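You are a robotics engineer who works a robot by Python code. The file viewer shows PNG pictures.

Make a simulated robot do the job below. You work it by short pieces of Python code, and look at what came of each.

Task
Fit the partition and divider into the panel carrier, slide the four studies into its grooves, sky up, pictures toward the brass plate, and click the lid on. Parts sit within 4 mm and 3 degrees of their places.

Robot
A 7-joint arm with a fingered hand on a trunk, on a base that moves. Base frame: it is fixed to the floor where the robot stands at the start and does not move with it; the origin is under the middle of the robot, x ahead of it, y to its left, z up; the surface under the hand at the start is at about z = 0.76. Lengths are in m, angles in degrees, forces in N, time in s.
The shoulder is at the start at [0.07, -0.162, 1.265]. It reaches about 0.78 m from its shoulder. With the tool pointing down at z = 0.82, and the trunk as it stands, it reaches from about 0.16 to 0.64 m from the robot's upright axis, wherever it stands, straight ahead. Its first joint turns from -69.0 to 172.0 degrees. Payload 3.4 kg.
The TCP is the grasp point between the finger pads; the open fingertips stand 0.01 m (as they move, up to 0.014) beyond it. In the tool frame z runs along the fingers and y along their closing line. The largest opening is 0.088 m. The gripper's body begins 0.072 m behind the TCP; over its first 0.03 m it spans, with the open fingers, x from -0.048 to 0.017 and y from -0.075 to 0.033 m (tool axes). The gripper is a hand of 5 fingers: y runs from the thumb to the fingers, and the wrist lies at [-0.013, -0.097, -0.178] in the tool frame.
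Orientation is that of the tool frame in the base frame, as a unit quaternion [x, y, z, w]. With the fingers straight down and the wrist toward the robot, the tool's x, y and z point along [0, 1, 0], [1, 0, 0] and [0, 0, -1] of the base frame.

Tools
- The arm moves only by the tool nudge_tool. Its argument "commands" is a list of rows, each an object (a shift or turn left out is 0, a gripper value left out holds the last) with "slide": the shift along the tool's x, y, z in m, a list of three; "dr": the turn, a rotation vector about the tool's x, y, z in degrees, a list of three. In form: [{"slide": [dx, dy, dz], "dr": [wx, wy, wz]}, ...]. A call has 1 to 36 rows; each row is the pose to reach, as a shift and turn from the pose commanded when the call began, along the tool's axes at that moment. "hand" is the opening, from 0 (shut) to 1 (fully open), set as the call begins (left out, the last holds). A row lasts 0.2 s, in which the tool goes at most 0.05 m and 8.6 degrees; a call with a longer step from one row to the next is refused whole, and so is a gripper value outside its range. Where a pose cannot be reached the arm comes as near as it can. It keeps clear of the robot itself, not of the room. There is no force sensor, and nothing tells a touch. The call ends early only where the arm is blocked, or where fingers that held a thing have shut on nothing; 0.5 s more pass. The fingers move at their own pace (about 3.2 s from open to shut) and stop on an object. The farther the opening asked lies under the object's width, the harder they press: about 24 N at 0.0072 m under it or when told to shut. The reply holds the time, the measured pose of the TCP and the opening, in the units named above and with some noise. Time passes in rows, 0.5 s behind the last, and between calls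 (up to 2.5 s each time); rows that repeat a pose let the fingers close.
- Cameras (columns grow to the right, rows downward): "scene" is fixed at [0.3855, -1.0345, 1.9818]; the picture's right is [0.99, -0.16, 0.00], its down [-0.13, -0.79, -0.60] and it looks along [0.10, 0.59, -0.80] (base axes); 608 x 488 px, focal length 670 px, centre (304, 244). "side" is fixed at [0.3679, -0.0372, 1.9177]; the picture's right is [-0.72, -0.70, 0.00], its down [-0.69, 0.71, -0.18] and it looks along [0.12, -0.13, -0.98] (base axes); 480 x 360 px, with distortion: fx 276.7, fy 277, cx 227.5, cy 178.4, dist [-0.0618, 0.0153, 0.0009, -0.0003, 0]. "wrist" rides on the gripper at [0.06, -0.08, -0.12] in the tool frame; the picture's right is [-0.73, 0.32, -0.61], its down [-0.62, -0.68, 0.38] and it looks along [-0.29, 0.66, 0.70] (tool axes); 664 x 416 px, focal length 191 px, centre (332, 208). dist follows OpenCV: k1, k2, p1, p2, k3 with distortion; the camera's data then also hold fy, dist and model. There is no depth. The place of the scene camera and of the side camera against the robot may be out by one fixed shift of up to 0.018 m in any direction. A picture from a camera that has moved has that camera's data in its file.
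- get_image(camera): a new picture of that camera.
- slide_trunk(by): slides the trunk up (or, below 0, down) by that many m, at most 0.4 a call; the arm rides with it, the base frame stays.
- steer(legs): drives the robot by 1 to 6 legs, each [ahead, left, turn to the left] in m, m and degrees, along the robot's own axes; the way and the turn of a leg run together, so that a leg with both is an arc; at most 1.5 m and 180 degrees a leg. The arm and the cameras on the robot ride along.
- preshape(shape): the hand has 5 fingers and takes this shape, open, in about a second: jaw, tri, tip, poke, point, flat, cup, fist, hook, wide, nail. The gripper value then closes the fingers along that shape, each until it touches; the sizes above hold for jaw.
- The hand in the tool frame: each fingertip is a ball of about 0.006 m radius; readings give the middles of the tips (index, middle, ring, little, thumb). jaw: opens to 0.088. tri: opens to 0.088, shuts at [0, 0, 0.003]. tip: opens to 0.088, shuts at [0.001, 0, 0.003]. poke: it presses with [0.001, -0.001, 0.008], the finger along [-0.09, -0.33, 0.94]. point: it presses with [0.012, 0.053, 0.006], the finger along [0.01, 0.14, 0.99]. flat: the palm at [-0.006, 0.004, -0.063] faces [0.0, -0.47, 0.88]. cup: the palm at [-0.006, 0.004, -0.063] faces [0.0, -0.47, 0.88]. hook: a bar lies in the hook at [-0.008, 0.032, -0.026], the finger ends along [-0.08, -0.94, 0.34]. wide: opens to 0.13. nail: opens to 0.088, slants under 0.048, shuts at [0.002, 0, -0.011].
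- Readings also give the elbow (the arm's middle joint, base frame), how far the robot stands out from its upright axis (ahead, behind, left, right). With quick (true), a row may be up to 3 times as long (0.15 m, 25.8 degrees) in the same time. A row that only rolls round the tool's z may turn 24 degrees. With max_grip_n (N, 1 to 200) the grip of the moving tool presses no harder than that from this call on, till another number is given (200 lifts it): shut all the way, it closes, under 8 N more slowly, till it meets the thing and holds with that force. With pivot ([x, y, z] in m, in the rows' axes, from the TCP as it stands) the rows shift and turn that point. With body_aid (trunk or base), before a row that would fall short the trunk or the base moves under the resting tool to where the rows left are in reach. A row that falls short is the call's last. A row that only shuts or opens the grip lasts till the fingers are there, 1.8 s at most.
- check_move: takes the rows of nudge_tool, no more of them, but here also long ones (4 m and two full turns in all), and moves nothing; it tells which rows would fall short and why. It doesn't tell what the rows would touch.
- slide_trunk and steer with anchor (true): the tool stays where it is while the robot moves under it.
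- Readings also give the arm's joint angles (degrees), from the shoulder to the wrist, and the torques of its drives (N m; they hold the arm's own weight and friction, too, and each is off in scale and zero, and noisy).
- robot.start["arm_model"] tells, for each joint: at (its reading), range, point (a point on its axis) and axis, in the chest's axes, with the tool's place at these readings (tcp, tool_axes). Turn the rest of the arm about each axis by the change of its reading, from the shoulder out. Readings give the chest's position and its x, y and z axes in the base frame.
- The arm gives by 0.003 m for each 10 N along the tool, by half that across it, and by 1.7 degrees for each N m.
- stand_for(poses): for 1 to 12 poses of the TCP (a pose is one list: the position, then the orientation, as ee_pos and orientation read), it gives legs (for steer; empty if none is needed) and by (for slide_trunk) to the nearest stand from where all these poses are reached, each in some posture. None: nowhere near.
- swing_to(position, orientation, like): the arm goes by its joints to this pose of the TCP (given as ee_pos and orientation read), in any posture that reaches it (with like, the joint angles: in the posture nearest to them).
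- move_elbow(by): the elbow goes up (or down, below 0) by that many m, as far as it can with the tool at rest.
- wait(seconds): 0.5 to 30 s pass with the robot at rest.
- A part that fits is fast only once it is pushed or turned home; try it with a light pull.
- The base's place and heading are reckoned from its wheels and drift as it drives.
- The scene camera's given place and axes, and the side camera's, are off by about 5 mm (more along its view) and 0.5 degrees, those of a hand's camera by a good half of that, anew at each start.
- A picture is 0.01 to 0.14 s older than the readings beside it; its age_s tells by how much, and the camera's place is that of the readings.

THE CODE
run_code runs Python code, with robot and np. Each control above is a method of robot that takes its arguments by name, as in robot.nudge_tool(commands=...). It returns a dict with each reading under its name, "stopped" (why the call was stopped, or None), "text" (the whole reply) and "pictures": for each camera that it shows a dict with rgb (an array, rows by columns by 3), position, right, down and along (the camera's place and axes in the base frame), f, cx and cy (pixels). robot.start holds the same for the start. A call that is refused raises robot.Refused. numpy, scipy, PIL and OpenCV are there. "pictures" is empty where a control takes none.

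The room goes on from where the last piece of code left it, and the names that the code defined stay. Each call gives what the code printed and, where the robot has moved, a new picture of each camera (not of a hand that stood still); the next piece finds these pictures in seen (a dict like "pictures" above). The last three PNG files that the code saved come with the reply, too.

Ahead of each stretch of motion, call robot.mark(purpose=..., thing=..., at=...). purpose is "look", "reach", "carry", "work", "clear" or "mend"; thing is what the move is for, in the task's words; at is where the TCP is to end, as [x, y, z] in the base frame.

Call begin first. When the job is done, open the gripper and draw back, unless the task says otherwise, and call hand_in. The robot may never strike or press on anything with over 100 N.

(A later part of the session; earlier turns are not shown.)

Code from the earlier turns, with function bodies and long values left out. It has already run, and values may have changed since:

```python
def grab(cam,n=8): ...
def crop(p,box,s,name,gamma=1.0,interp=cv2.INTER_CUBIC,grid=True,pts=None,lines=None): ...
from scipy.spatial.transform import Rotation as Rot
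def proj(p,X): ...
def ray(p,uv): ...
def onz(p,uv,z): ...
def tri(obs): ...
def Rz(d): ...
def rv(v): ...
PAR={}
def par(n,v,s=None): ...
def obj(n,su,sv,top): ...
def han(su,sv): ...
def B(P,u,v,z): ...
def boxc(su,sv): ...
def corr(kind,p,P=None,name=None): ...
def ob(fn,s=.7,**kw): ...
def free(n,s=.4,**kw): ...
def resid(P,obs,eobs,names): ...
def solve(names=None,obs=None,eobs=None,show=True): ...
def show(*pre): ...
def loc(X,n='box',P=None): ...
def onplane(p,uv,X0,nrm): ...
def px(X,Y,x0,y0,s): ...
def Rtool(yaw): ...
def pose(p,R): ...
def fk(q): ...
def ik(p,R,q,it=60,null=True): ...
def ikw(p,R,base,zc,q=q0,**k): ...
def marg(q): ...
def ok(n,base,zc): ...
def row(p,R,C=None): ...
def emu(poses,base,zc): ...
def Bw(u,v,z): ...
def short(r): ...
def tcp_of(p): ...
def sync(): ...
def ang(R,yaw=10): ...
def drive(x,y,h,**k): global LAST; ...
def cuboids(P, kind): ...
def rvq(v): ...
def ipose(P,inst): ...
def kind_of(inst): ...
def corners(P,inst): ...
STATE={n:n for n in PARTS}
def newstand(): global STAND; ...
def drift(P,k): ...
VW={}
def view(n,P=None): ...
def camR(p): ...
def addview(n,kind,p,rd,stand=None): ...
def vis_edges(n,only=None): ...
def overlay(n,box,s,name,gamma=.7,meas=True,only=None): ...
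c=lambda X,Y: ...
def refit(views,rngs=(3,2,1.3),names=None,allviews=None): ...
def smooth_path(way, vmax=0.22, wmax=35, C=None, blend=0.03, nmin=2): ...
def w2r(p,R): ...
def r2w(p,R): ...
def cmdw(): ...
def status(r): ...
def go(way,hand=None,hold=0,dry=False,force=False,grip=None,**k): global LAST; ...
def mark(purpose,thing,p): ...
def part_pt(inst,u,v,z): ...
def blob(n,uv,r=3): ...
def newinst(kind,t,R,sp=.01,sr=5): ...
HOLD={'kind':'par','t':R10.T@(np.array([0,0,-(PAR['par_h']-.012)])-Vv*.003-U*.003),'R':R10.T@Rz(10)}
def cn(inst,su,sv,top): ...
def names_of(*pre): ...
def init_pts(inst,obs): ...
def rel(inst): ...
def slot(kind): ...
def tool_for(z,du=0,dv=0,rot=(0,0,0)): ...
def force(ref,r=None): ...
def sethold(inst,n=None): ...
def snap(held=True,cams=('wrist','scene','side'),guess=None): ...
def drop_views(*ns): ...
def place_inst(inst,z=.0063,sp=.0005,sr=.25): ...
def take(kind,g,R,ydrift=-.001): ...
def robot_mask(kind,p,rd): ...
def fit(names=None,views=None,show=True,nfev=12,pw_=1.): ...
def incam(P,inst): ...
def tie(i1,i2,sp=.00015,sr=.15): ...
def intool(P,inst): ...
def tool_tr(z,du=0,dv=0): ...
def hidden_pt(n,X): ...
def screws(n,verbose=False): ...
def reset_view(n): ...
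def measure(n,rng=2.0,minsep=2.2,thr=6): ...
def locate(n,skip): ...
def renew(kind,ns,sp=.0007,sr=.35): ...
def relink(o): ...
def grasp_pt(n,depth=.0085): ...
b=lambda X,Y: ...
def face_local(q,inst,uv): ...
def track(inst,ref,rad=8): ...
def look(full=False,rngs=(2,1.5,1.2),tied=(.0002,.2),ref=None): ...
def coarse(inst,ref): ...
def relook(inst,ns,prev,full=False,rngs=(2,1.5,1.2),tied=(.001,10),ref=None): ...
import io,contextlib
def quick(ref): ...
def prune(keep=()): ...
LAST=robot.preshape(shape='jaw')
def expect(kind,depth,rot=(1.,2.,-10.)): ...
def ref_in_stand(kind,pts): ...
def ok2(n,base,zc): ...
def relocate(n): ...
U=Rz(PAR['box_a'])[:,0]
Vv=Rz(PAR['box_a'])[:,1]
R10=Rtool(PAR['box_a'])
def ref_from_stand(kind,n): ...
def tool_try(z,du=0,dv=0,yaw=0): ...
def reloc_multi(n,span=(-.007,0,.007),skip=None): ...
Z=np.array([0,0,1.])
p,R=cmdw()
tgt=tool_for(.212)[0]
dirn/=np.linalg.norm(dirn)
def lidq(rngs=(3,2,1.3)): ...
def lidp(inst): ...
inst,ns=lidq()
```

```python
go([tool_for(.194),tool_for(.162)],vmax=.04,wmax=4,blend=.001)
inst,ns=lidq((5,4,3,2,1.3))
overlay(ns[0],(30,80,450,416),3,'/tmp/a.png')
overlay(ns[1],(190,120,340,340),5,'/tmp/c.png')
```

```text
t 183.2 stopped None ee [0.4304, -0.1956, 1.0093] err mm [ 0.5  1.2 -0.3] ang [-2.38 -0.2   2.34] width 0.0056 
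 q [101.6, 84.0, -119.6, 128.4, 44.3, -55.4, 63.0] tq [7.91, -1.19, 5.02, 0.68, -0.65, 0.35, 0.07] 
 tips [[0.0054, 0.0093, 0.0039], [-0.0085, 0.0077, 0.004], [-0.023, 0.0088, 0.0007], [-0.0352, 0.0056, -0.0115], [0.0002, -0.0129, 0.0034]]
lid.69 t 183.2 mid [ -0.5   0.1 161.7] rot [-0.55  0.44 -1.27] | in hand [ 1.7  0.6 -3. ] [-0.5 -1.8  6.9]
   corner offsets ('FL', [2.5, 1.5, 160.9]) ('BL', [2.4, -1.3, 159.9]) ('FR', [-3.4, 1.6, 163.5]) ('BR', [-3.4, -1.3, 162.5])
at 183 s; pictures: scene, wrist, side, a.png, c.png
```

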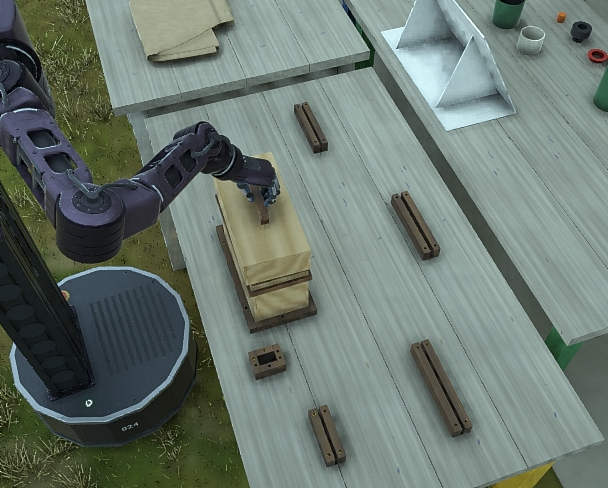

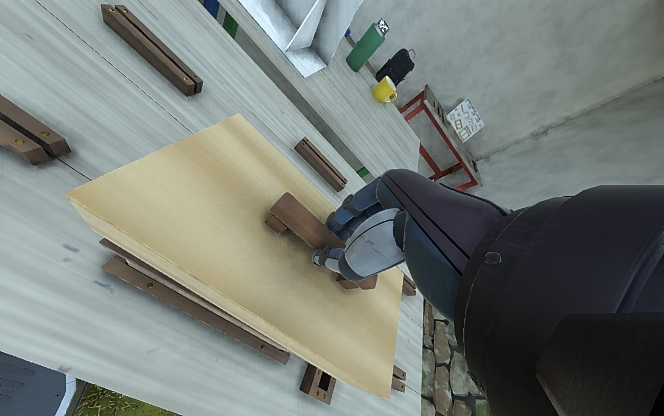

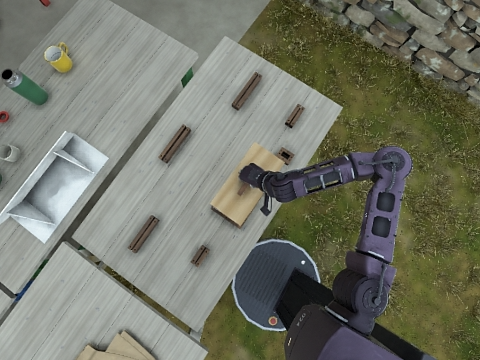

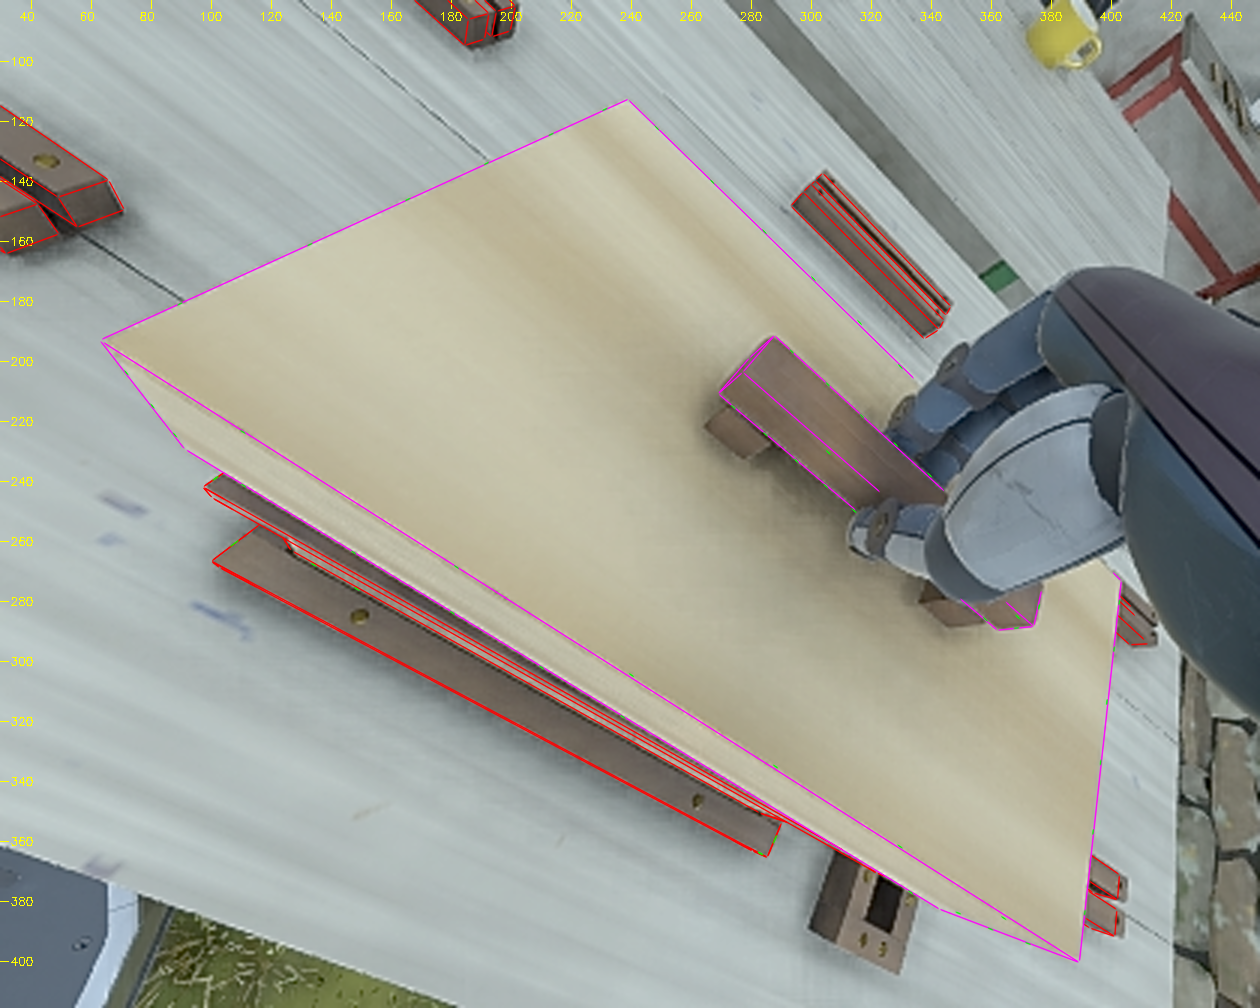

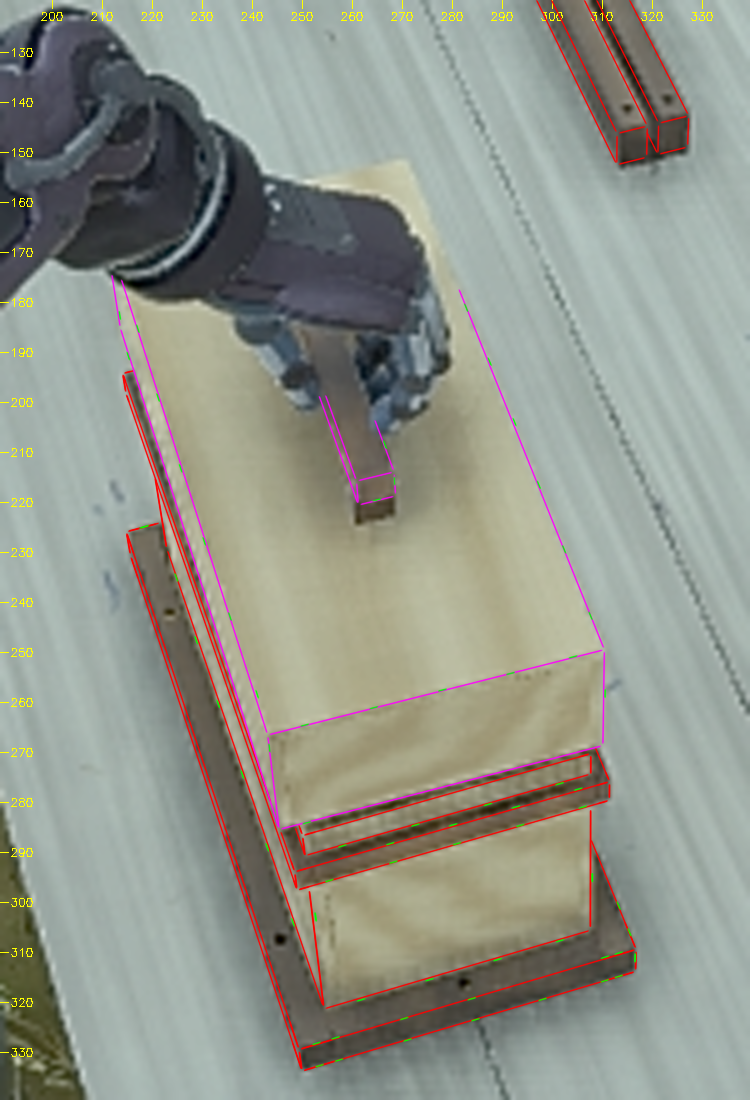

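```python
go([tool_for(.1527)],vmax=.025,wmax=4)
inst,ns=lidq((4,3,2,1.3));R0=LAST
```

```text
t 184.2 stopped None ee [0.4316, -0.199, 1.0001] err mm [ 1.7 -1.2 -0.5] ang [-1.95 -0.89  3.32] width 0.0056 
 q [100.0, 84.2, -120.2, 127.6, 42.1, -52.6, 63.3] tq [7.81, -0.89, 4.98, 0.79, -0.65, 0.41, 0.04] 
 tips [[0.0054, 0.0093, 0.0039], [-0.0098, 0.0093, 0.0026], [-0.023, 0.0088, 0.0007], [-0.0352, 0.0056, -0.0115], [0.0002, -0.0129, 0.0034]]
lid.70 t 184.2 mid [  0.3  -0.4 151.7] rot [-0.18 -0.01 -0.42] | in hand [ 1.6  0.7 -3.1] [-0.4 -1.8  6.9]
   corner offsets ('FL', [1.3, 0.1, 151.3]) ('BL', [1.3, -0.8, 151.3]) ('FR', [-0.7, 0.1, 152.1]) ('BR', [-0.7, -0.8, 152.1])
at 184 s; pictures: scene, wrist, side
```

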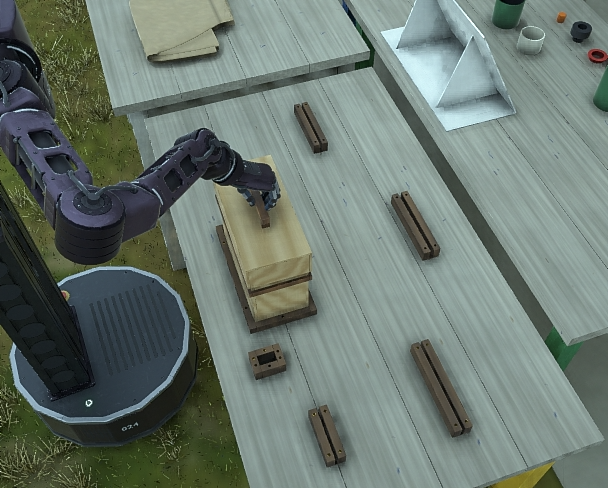

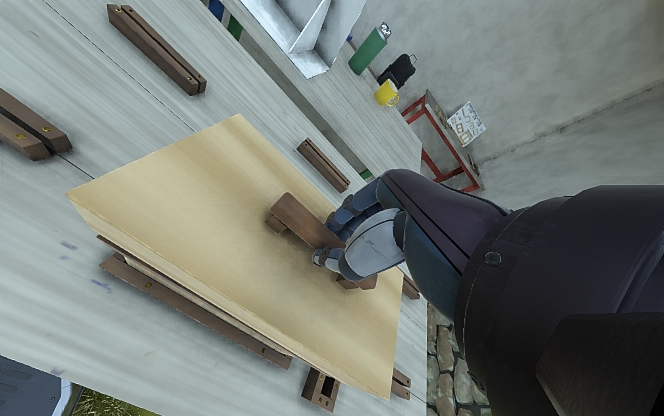

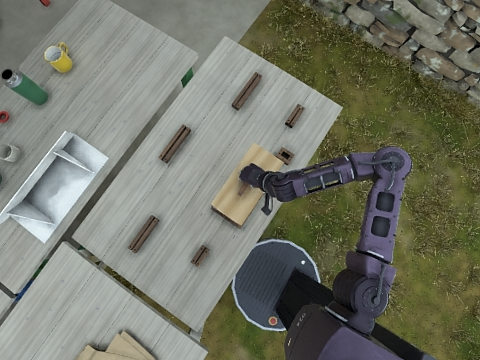

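```python
go([tool_try(.1503,0,-.0001,.42)],vmax=.02,wmax=3)
inst,ns=lidq();R0=LAST
```

```text
t 184.8 stopped None ee [0.4305, -0.1963, 0.998] err mm [ 0.9  1.3 -1.2] ang [-1.77 -0.74  3.97] width 0.0056 
 q [99.8, 84.3, -120.3, 127.5, 42.1, -52.0, 62.8] tq [7.57, -0.76, 5.04, 0.38, -0.5, 0.43, 0.01] 
 tips [[0.0054, 0.0093, 0.0039], [-0.0098, 0.0093, 0.0026], [-0.023, 0.0088, 0.0007], [-0.0352, 0.0056, -0.0115], [0.0002, -0.0129, 0.0034]]
lid.71 t 184.8 mid [  0.1   0.1 150.9] rot [-0.08 -0.07  0.08] | in hand [ 1.6  0.7 -3.1] [-0.4 -1.8  6.9]
   corner offsets ('FL', [-0.0, 0.0, 150.6]) ('BL', [-0.0, 0.2, 150.7]) ('FR', [0.3, 0.0, 151.0]) ('BR', [0.3, 0.2, 151.1])
at 185 s; pictures: scene, wrist, side
```

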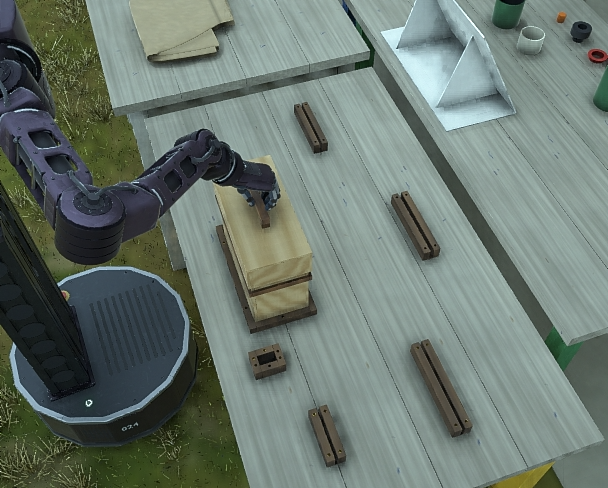

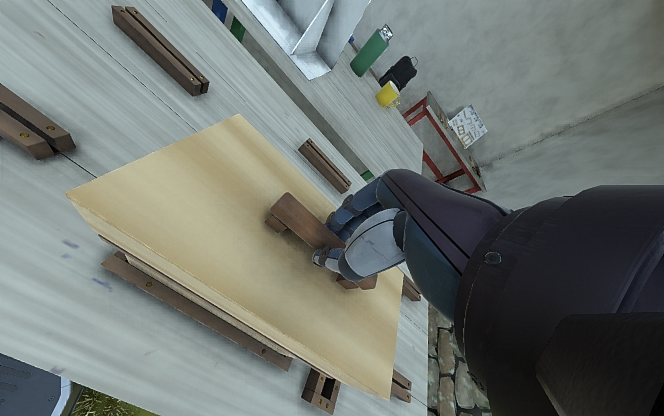

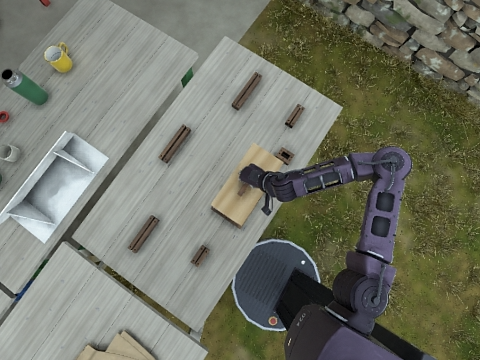

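```python
p,R=cmdw()
go([(p-Z*.008,R)],vmax=.015)
force(R0)
inst,ns=lidq((4,3,2,1.3))
overlay(ns[1],(220,230,330,330),8,'/tmp/c.png')
```

```text
t 186.0 stopped None ee [0.4321, -0.1975, 0.9929] err mm [2.5 0.1 1.7] ang [-1.77 -0.74  3.9 ] width 0.0055 
 q [98.7, 83.9, -120.7, 127.1, 40.5, -51.2, 64.0] tq [7.77, -1.13, 4.96, 0.5, -0.64, 0.37, 0.06] 
 tips [[0.0054, 0.0093, 0.0039], [-0.0098, 0.0093, 0.0026], [-0.023, 0.0088, 0.0007], [-0.0352, 0.0056, -0.0115], [-0.0003, -0.0132, 0.003]]
   force on hand (chest axes) [-0.8 -0.6  0.4]
lid.72 t 186.0 mid [  0.4  -0.4 143.8] rot [ 0.05 -0.63 -0.3 ] | in hand [ 1.7  0.1 -3.5] [-0.6 -2.   6.8]
   corner offsets ('FL', [1.1, -0.1, 143.2]) ('BL', [1.1, -0.7, 144.6]) ('FR', [-0.3, -0.1, 143.0]) ('BR', [-0.3, -0.7, 144.4])
at 186 s; pictures: scene, wrist, side, c.png
```

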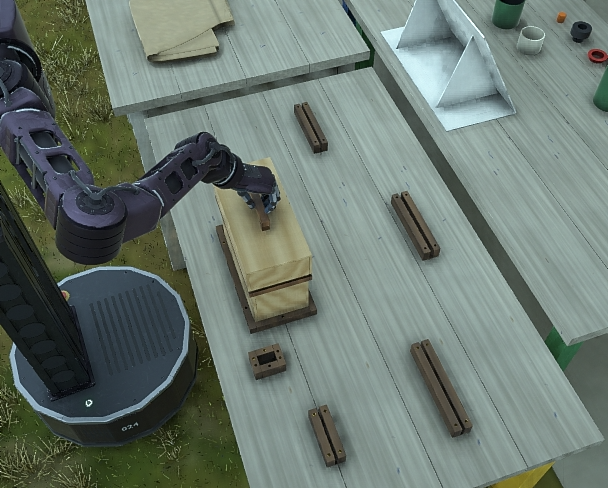

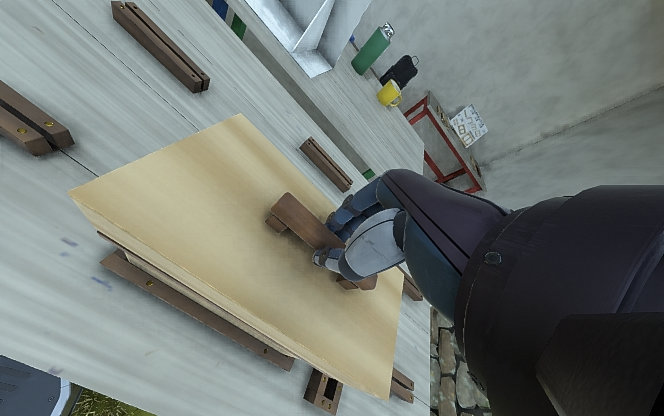

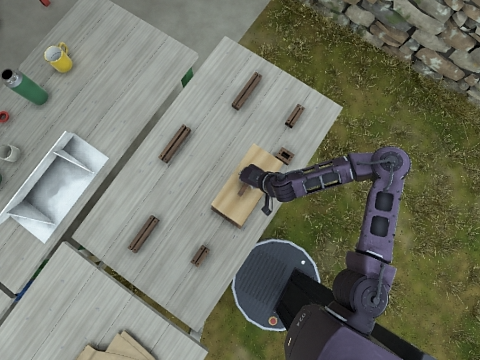

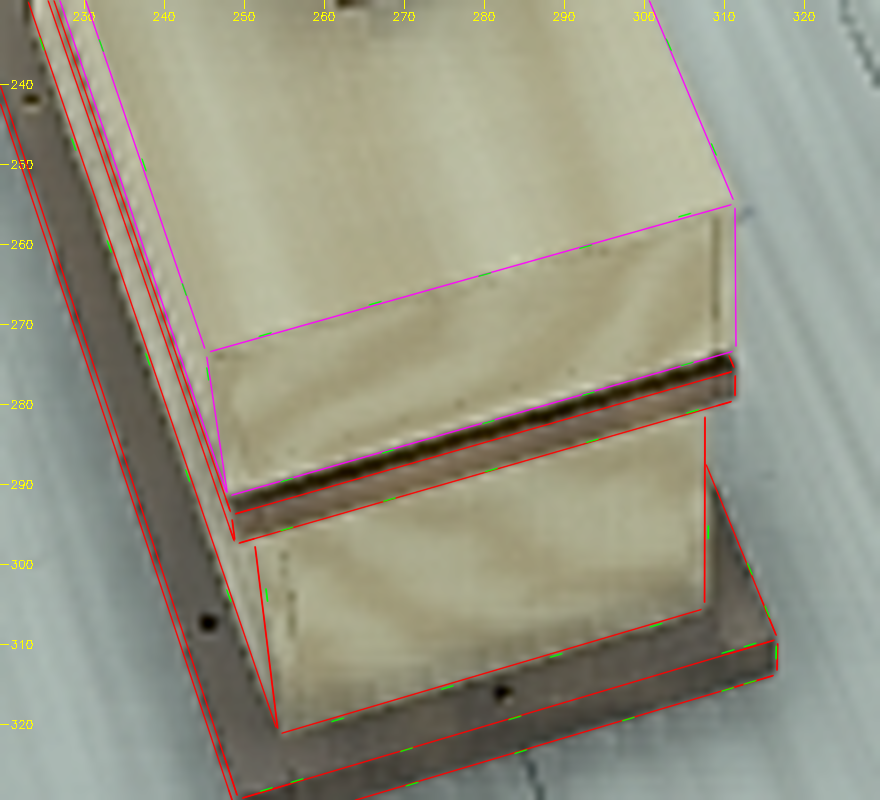

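```python
Rfree=LAST;PF=tool_for(.1343)
mark('work','lid',tool_for(.124)[0])
go([tool_for(.139),tool_for(.124)],vmax=.018,wmax=3,blend=0,hold=1)
force(Rfree)
inst,ns=lidq((4,3,2,1.3))
overlay(ns[1],(220,230,330,330),8,'/tmp/c.png')
overlay(ns[0],(30,80,450,416),3,'/tmp/a.png')
```

```text
t 187.9 stopped None ee [0.4313, -0.1964, 0.9826] err mm [ 1.3  0.6 11.2] ang [-2.53 -1.08  4.7 ] width 0.0067 
 q [96.6, 82.5, -121.0, 125.7, 38.0, -49.8, 65.1] tq [-2.91, -0.74, -2.62, 1.19, 1.89, -0.24, 0.23] 
 tips [[0.0026, 0.0095, 0.0025], [-0.0098, 0.0093, 0.0026], [-0.0232, 0.0078, 0.0004], [-0.0355, 0.0057, -0.0114], [-0.0003, -0.014, 0.0017]]
   force on hand (chest axes) [ 4.7 -2.8 23.1]
lid.73 t 187.9 mid [  0.3   0.1 135.6] rot [ 0.11 -0.06  0.09] | in hand [ 2.6  0.8 -4. ] [-1.4 -2.   5.6]
   corner offsets ('FL', [0.1, 0.0, 135.8]) ('BL', [0.1, 0.2, 135.9]) ('FR', [0.5, 0.0, 135.3]) ('BR', [0.5, 0.2, 135.4])
at 188 s; pictures: scene, wrist, side, c.png, a.png
```

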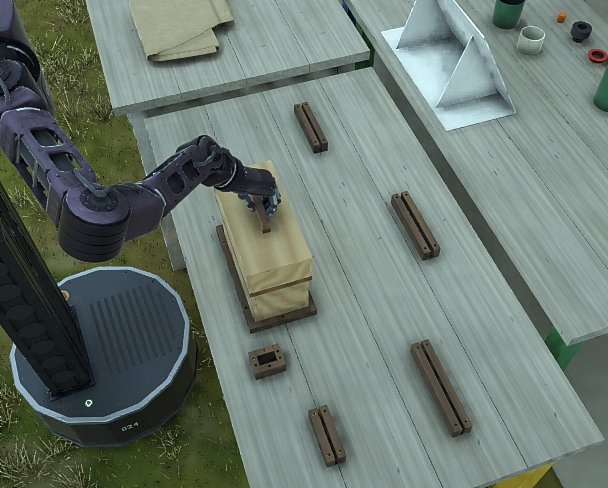

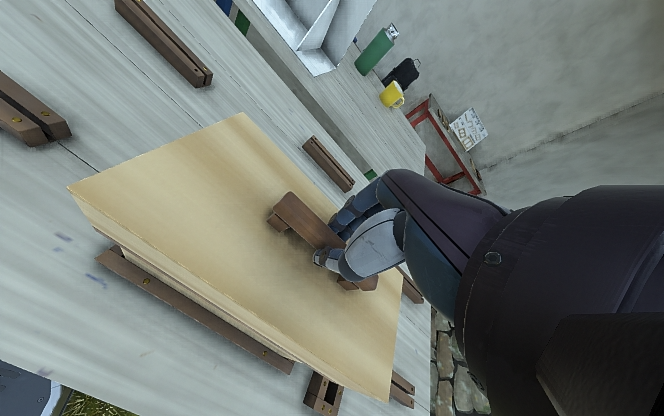

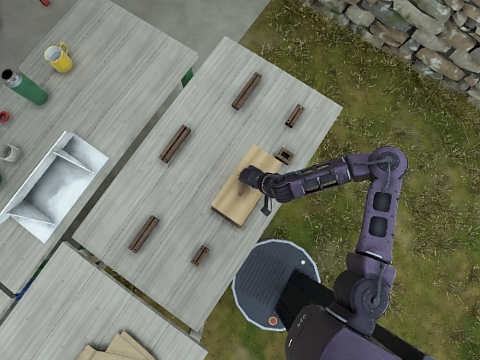

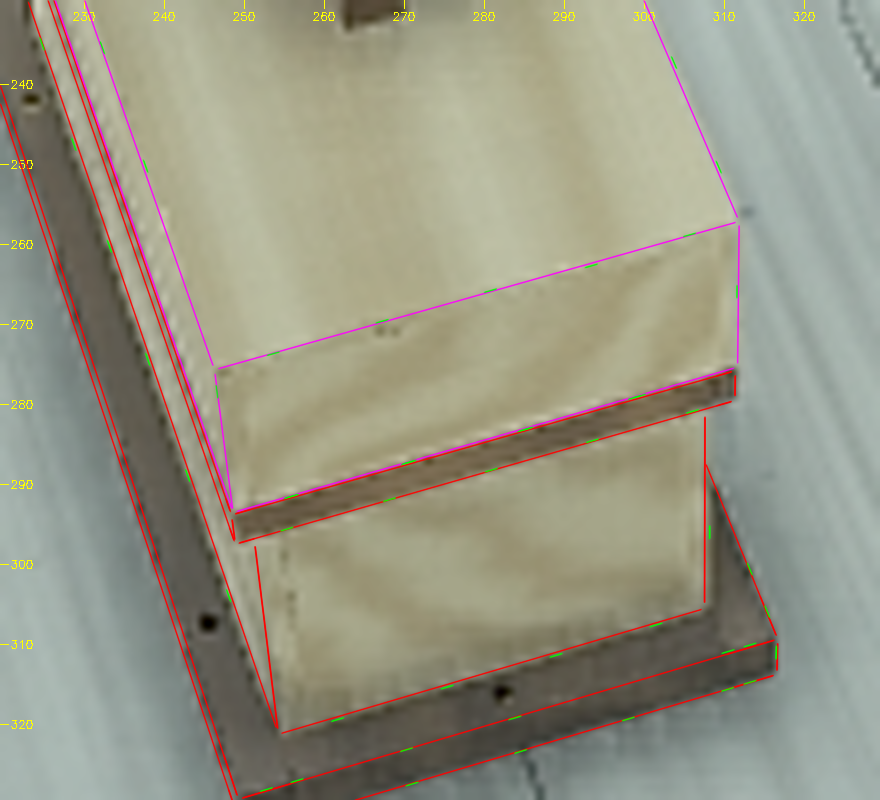

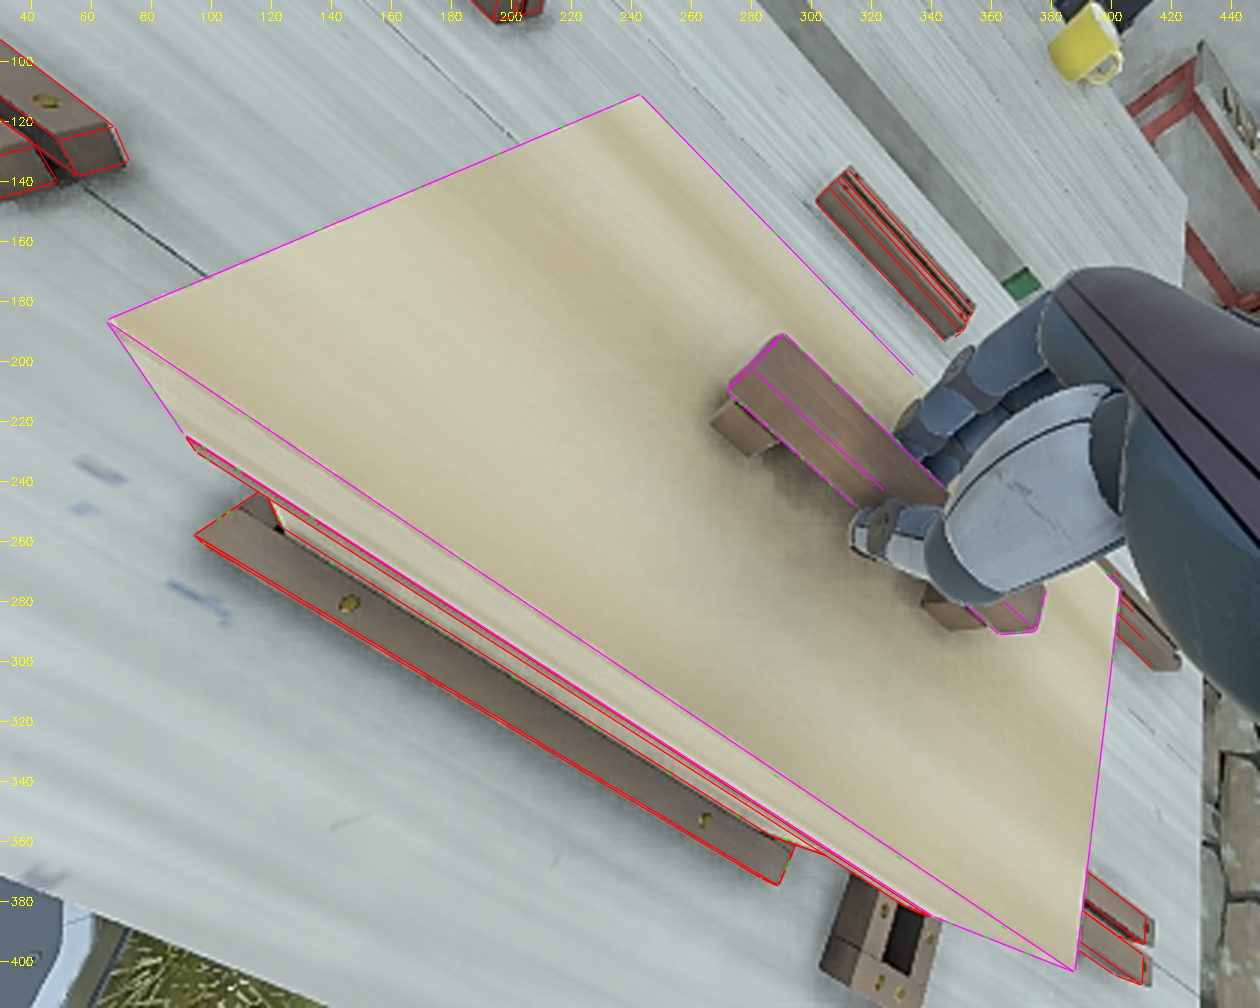

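```python
Rpress=LAST;IP=inst
pull=(PF[0]+Z*(.1356-.1343+.0032),PF[1])
mark('work','lid',pull[0])
go([pull],vmax=.018,hold=1)
force(Rfree)
inst,ns=lidq((4,3,2,1.3))
overlay(ns[1],(220,230,330,330),8,'/tmp/c.png')
crop(VW[ns[1]]['p'],(220,230,330,330),8,'/tmp/b.png',gamma=.7,grid=False)
```

```text
t 189.8 stopped None ee [0.4305, -0.1965, 0.9838] err mm [ 0.5  0.5 -2.4] ang [-2.04 -0.07  4.63] width 0.0061 
 q [97.0, 83.1, -120.4, 126.0, 40.2, -50.3, 63.7] tq [11.39, -0.59, 7.45, 0.24, -1.16, 0.21, 0.12] 
 tips [[0.0026, 0.0095, 0.0025], [-0.0098, 0.0093, 0.0026], [-0.0234, 0.0077, 0.0016], [-0.0355, 0.0057, -0.0114], [0.0009, -0.0125, 0.0017]]
   force on hand (chest axes) [ 1.   2.2 -9.8]
lid.74 t 189.8 mid [  0.6  -0.4 135.5] rot [ 0.04 -0.03 -0.1 ] | in hand [ 2. -0. -4.] [-0.7 -1.8  7.2]
   corner offsets ('FL', [0.9, -0.2, 135.6]) ('BL', [0.9, -0.5, 135.7]) ('FR', [0.4, -0.2, 135.4]) ('BR', [0.4, -0.5, 135.5])
at 190 s; pictures: scene, wrist, side, c.png, b.png
```

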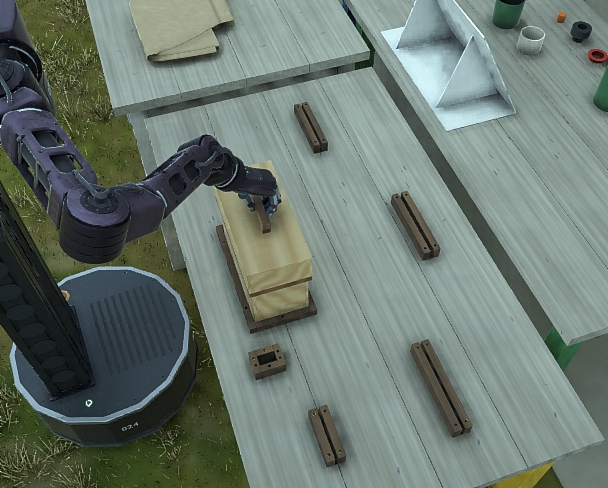

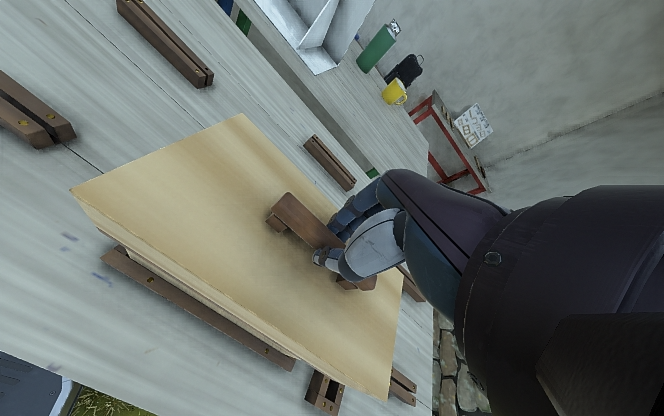

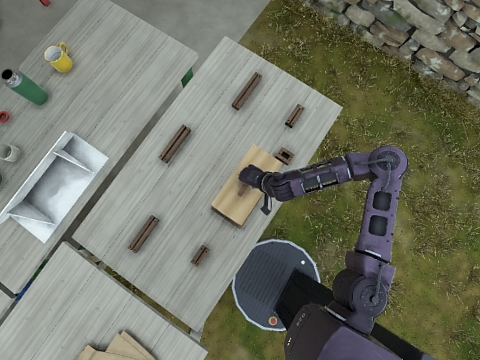

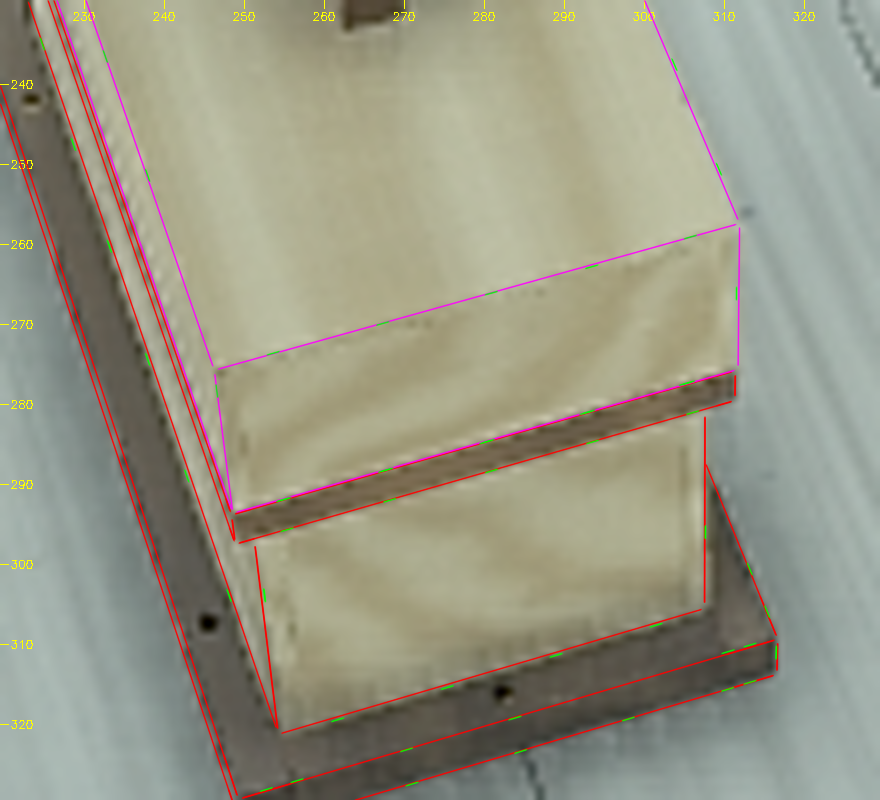

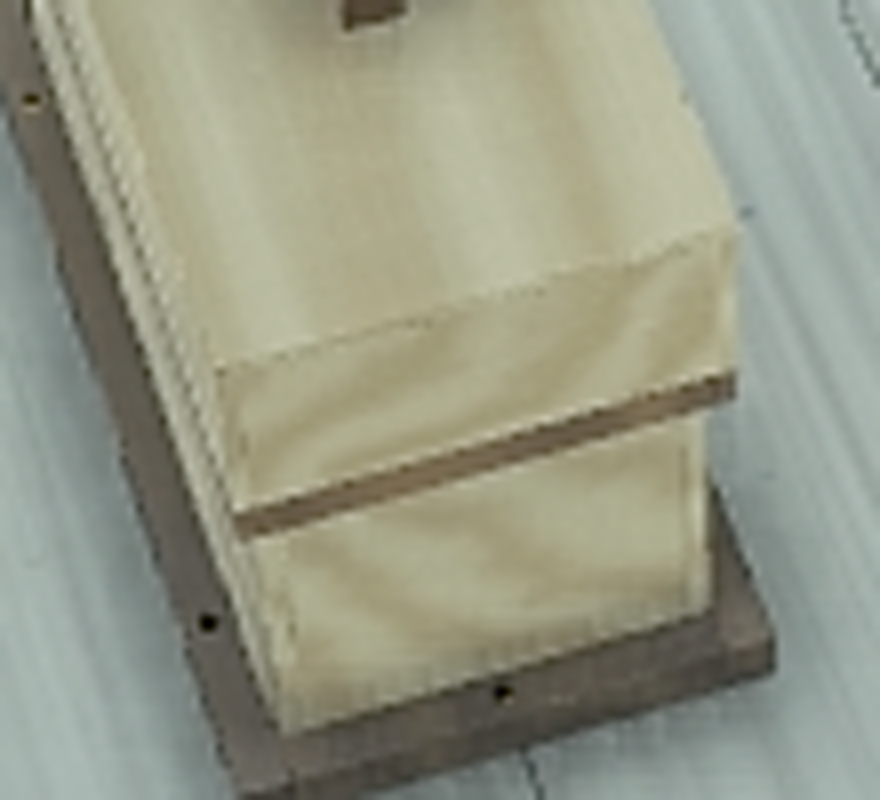

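```python
neutral=(PF[0]+Z*.001,PF[1])
end=(neutral[0]+Z*.14-U*.02+Vv*.03,R10)
go([neutral,(neutral[0]+Z*.05,neutral[1]),end],dry=True,vmax=.15,blend=.02)
mark('clear','lid',end[0])
go([neutral],hand=.42,vmax=.02,hold=1)
HOLD.clear()
go([(neutral[0]+Z*.05,neutral[1]),end],hand=1,vmax=.13,blend=.02)
place_inst(newinst('lid',*ipose(PAR,inst)),.135,.002,.6)
_,ns=snap(False);locate(ns[0],STATE['lid'])
refit(ns,(2,1.5,1.2),names_of(STATE['lid'],ns[0]),ns);rel(STATE['lid'])
overlay(ns[0],(30,120,450,416),3,'/tmp/a.png')
crop(VW[ns[1]]['p'],(190,140,340,340),5,'/tmp/b.png',gamma=.7,grid=False)
```

```text
NOT MOVED 8 every row is in reach
t 191.6 stopped None ee [0.43, -0.1975, 0.9828] err mm [ 0.  -0.5  0.1] ang [-1.97 -0.15  4.38] width 0.0372 
 q [96.7, 83.0, -120.3, 126.0, 39.8, -50.3, 64.2] tq [7.15, -0.73, 4.38, 0.5, -0.37, 0.15, 0.01] 
 tips [[0.0055, 0.0251, 0.0028], [-0.0098, 0.0242, 0.0034], [-0.0232, 0.0257, 0.0005], [-0.0362, 0.0269, -0.0101], [0.0008, -0.0262, 0.0023]]
t 193.6 stopped None ee [0.4054, -0.1725, 1.1241] err mm [ 0.6 -1.3  1.4] ang [-0.07  0.09  0.87] width 0.0811 
 q [111.3, 85.0, -102.2, 136.4, 66.4, -74.6, 59.0] tq [6.15, -2.52, 4.17, -0.77, -0.56, 0.28, 0.06] 
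 tips [[0.0056, 0.0479, 0.0025], [-0.0094, 0.0501, 0.002], [-0.0233, 0.0499, 0.0005], [-0.0357, 0.0476, -0.0157], [-0.0002, -0.0509, 0.0008]]
it 1 n 224 med 0.29 out 0.013
it 0 n 224 med 0.28 out 0.013
it 1 n 223 med 0.29 out 0.009
lid.75 in box: bottom mid mm [  0.6  -0.4 135.8] rot [ 0.05 -0.05 -0.09] sig [0.26 0.24 0.34 0.08 0.2  0.08]
   bottom ends [  0.8 132.4 135.9] [   0.4 -133.2  135.7]  top ends [  0.7 132.3 197. ] [   0.3 -133.3  196.8]
at 195 s; pictures: scene, wrist, side, a.png, b.png
```

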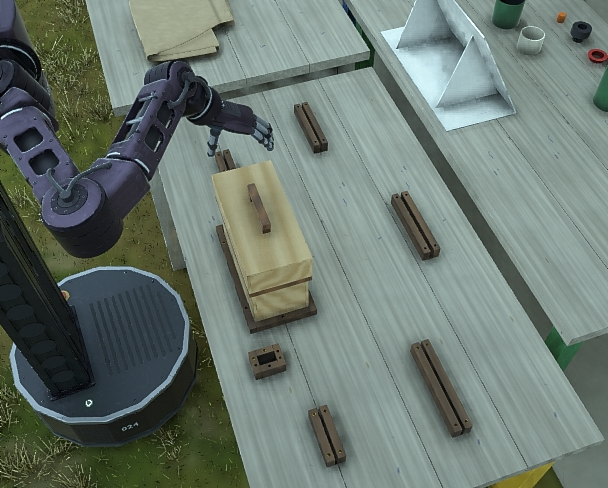

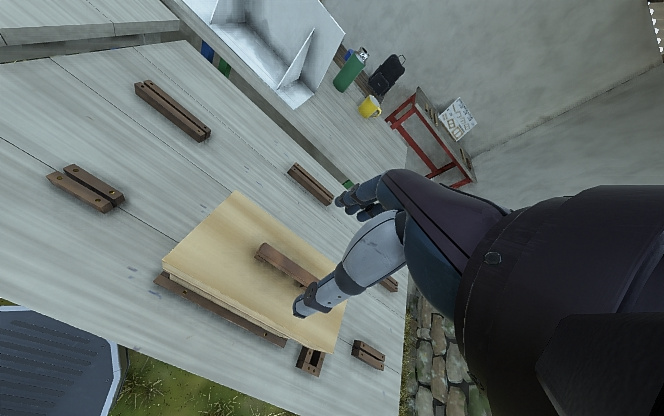

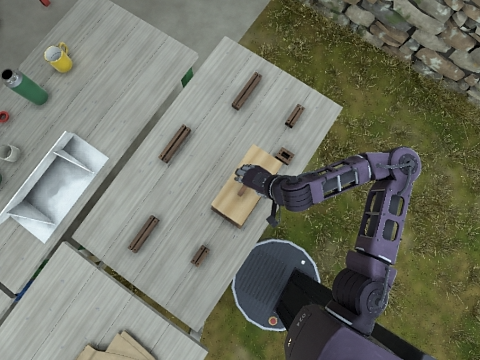

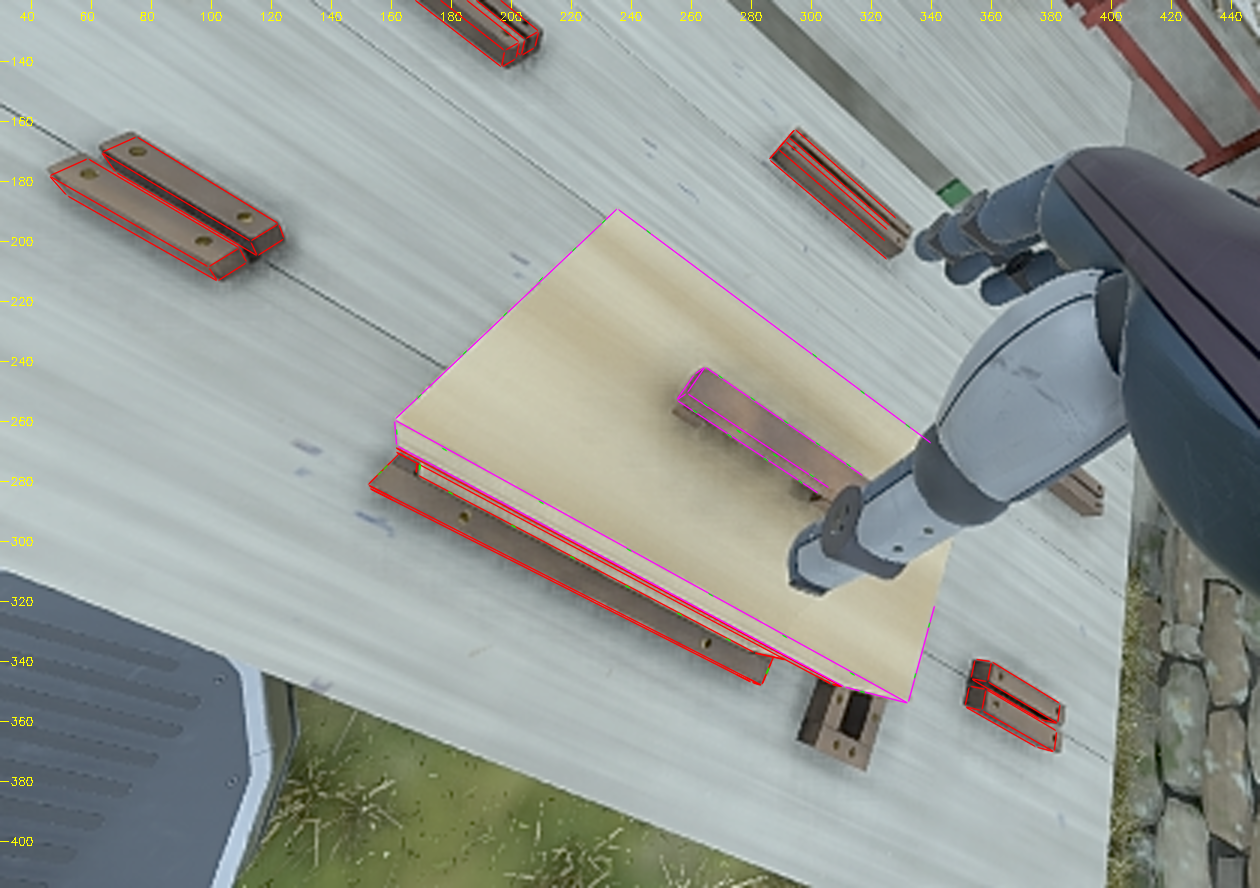

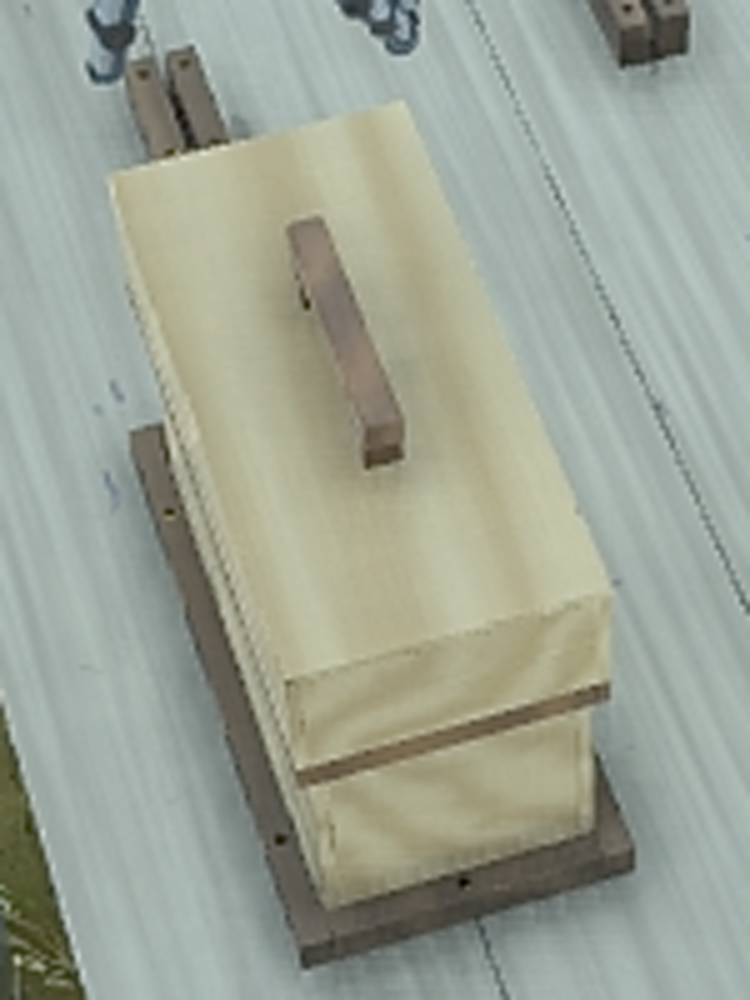

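Request:
hand_in()

```text
Handed in.
```

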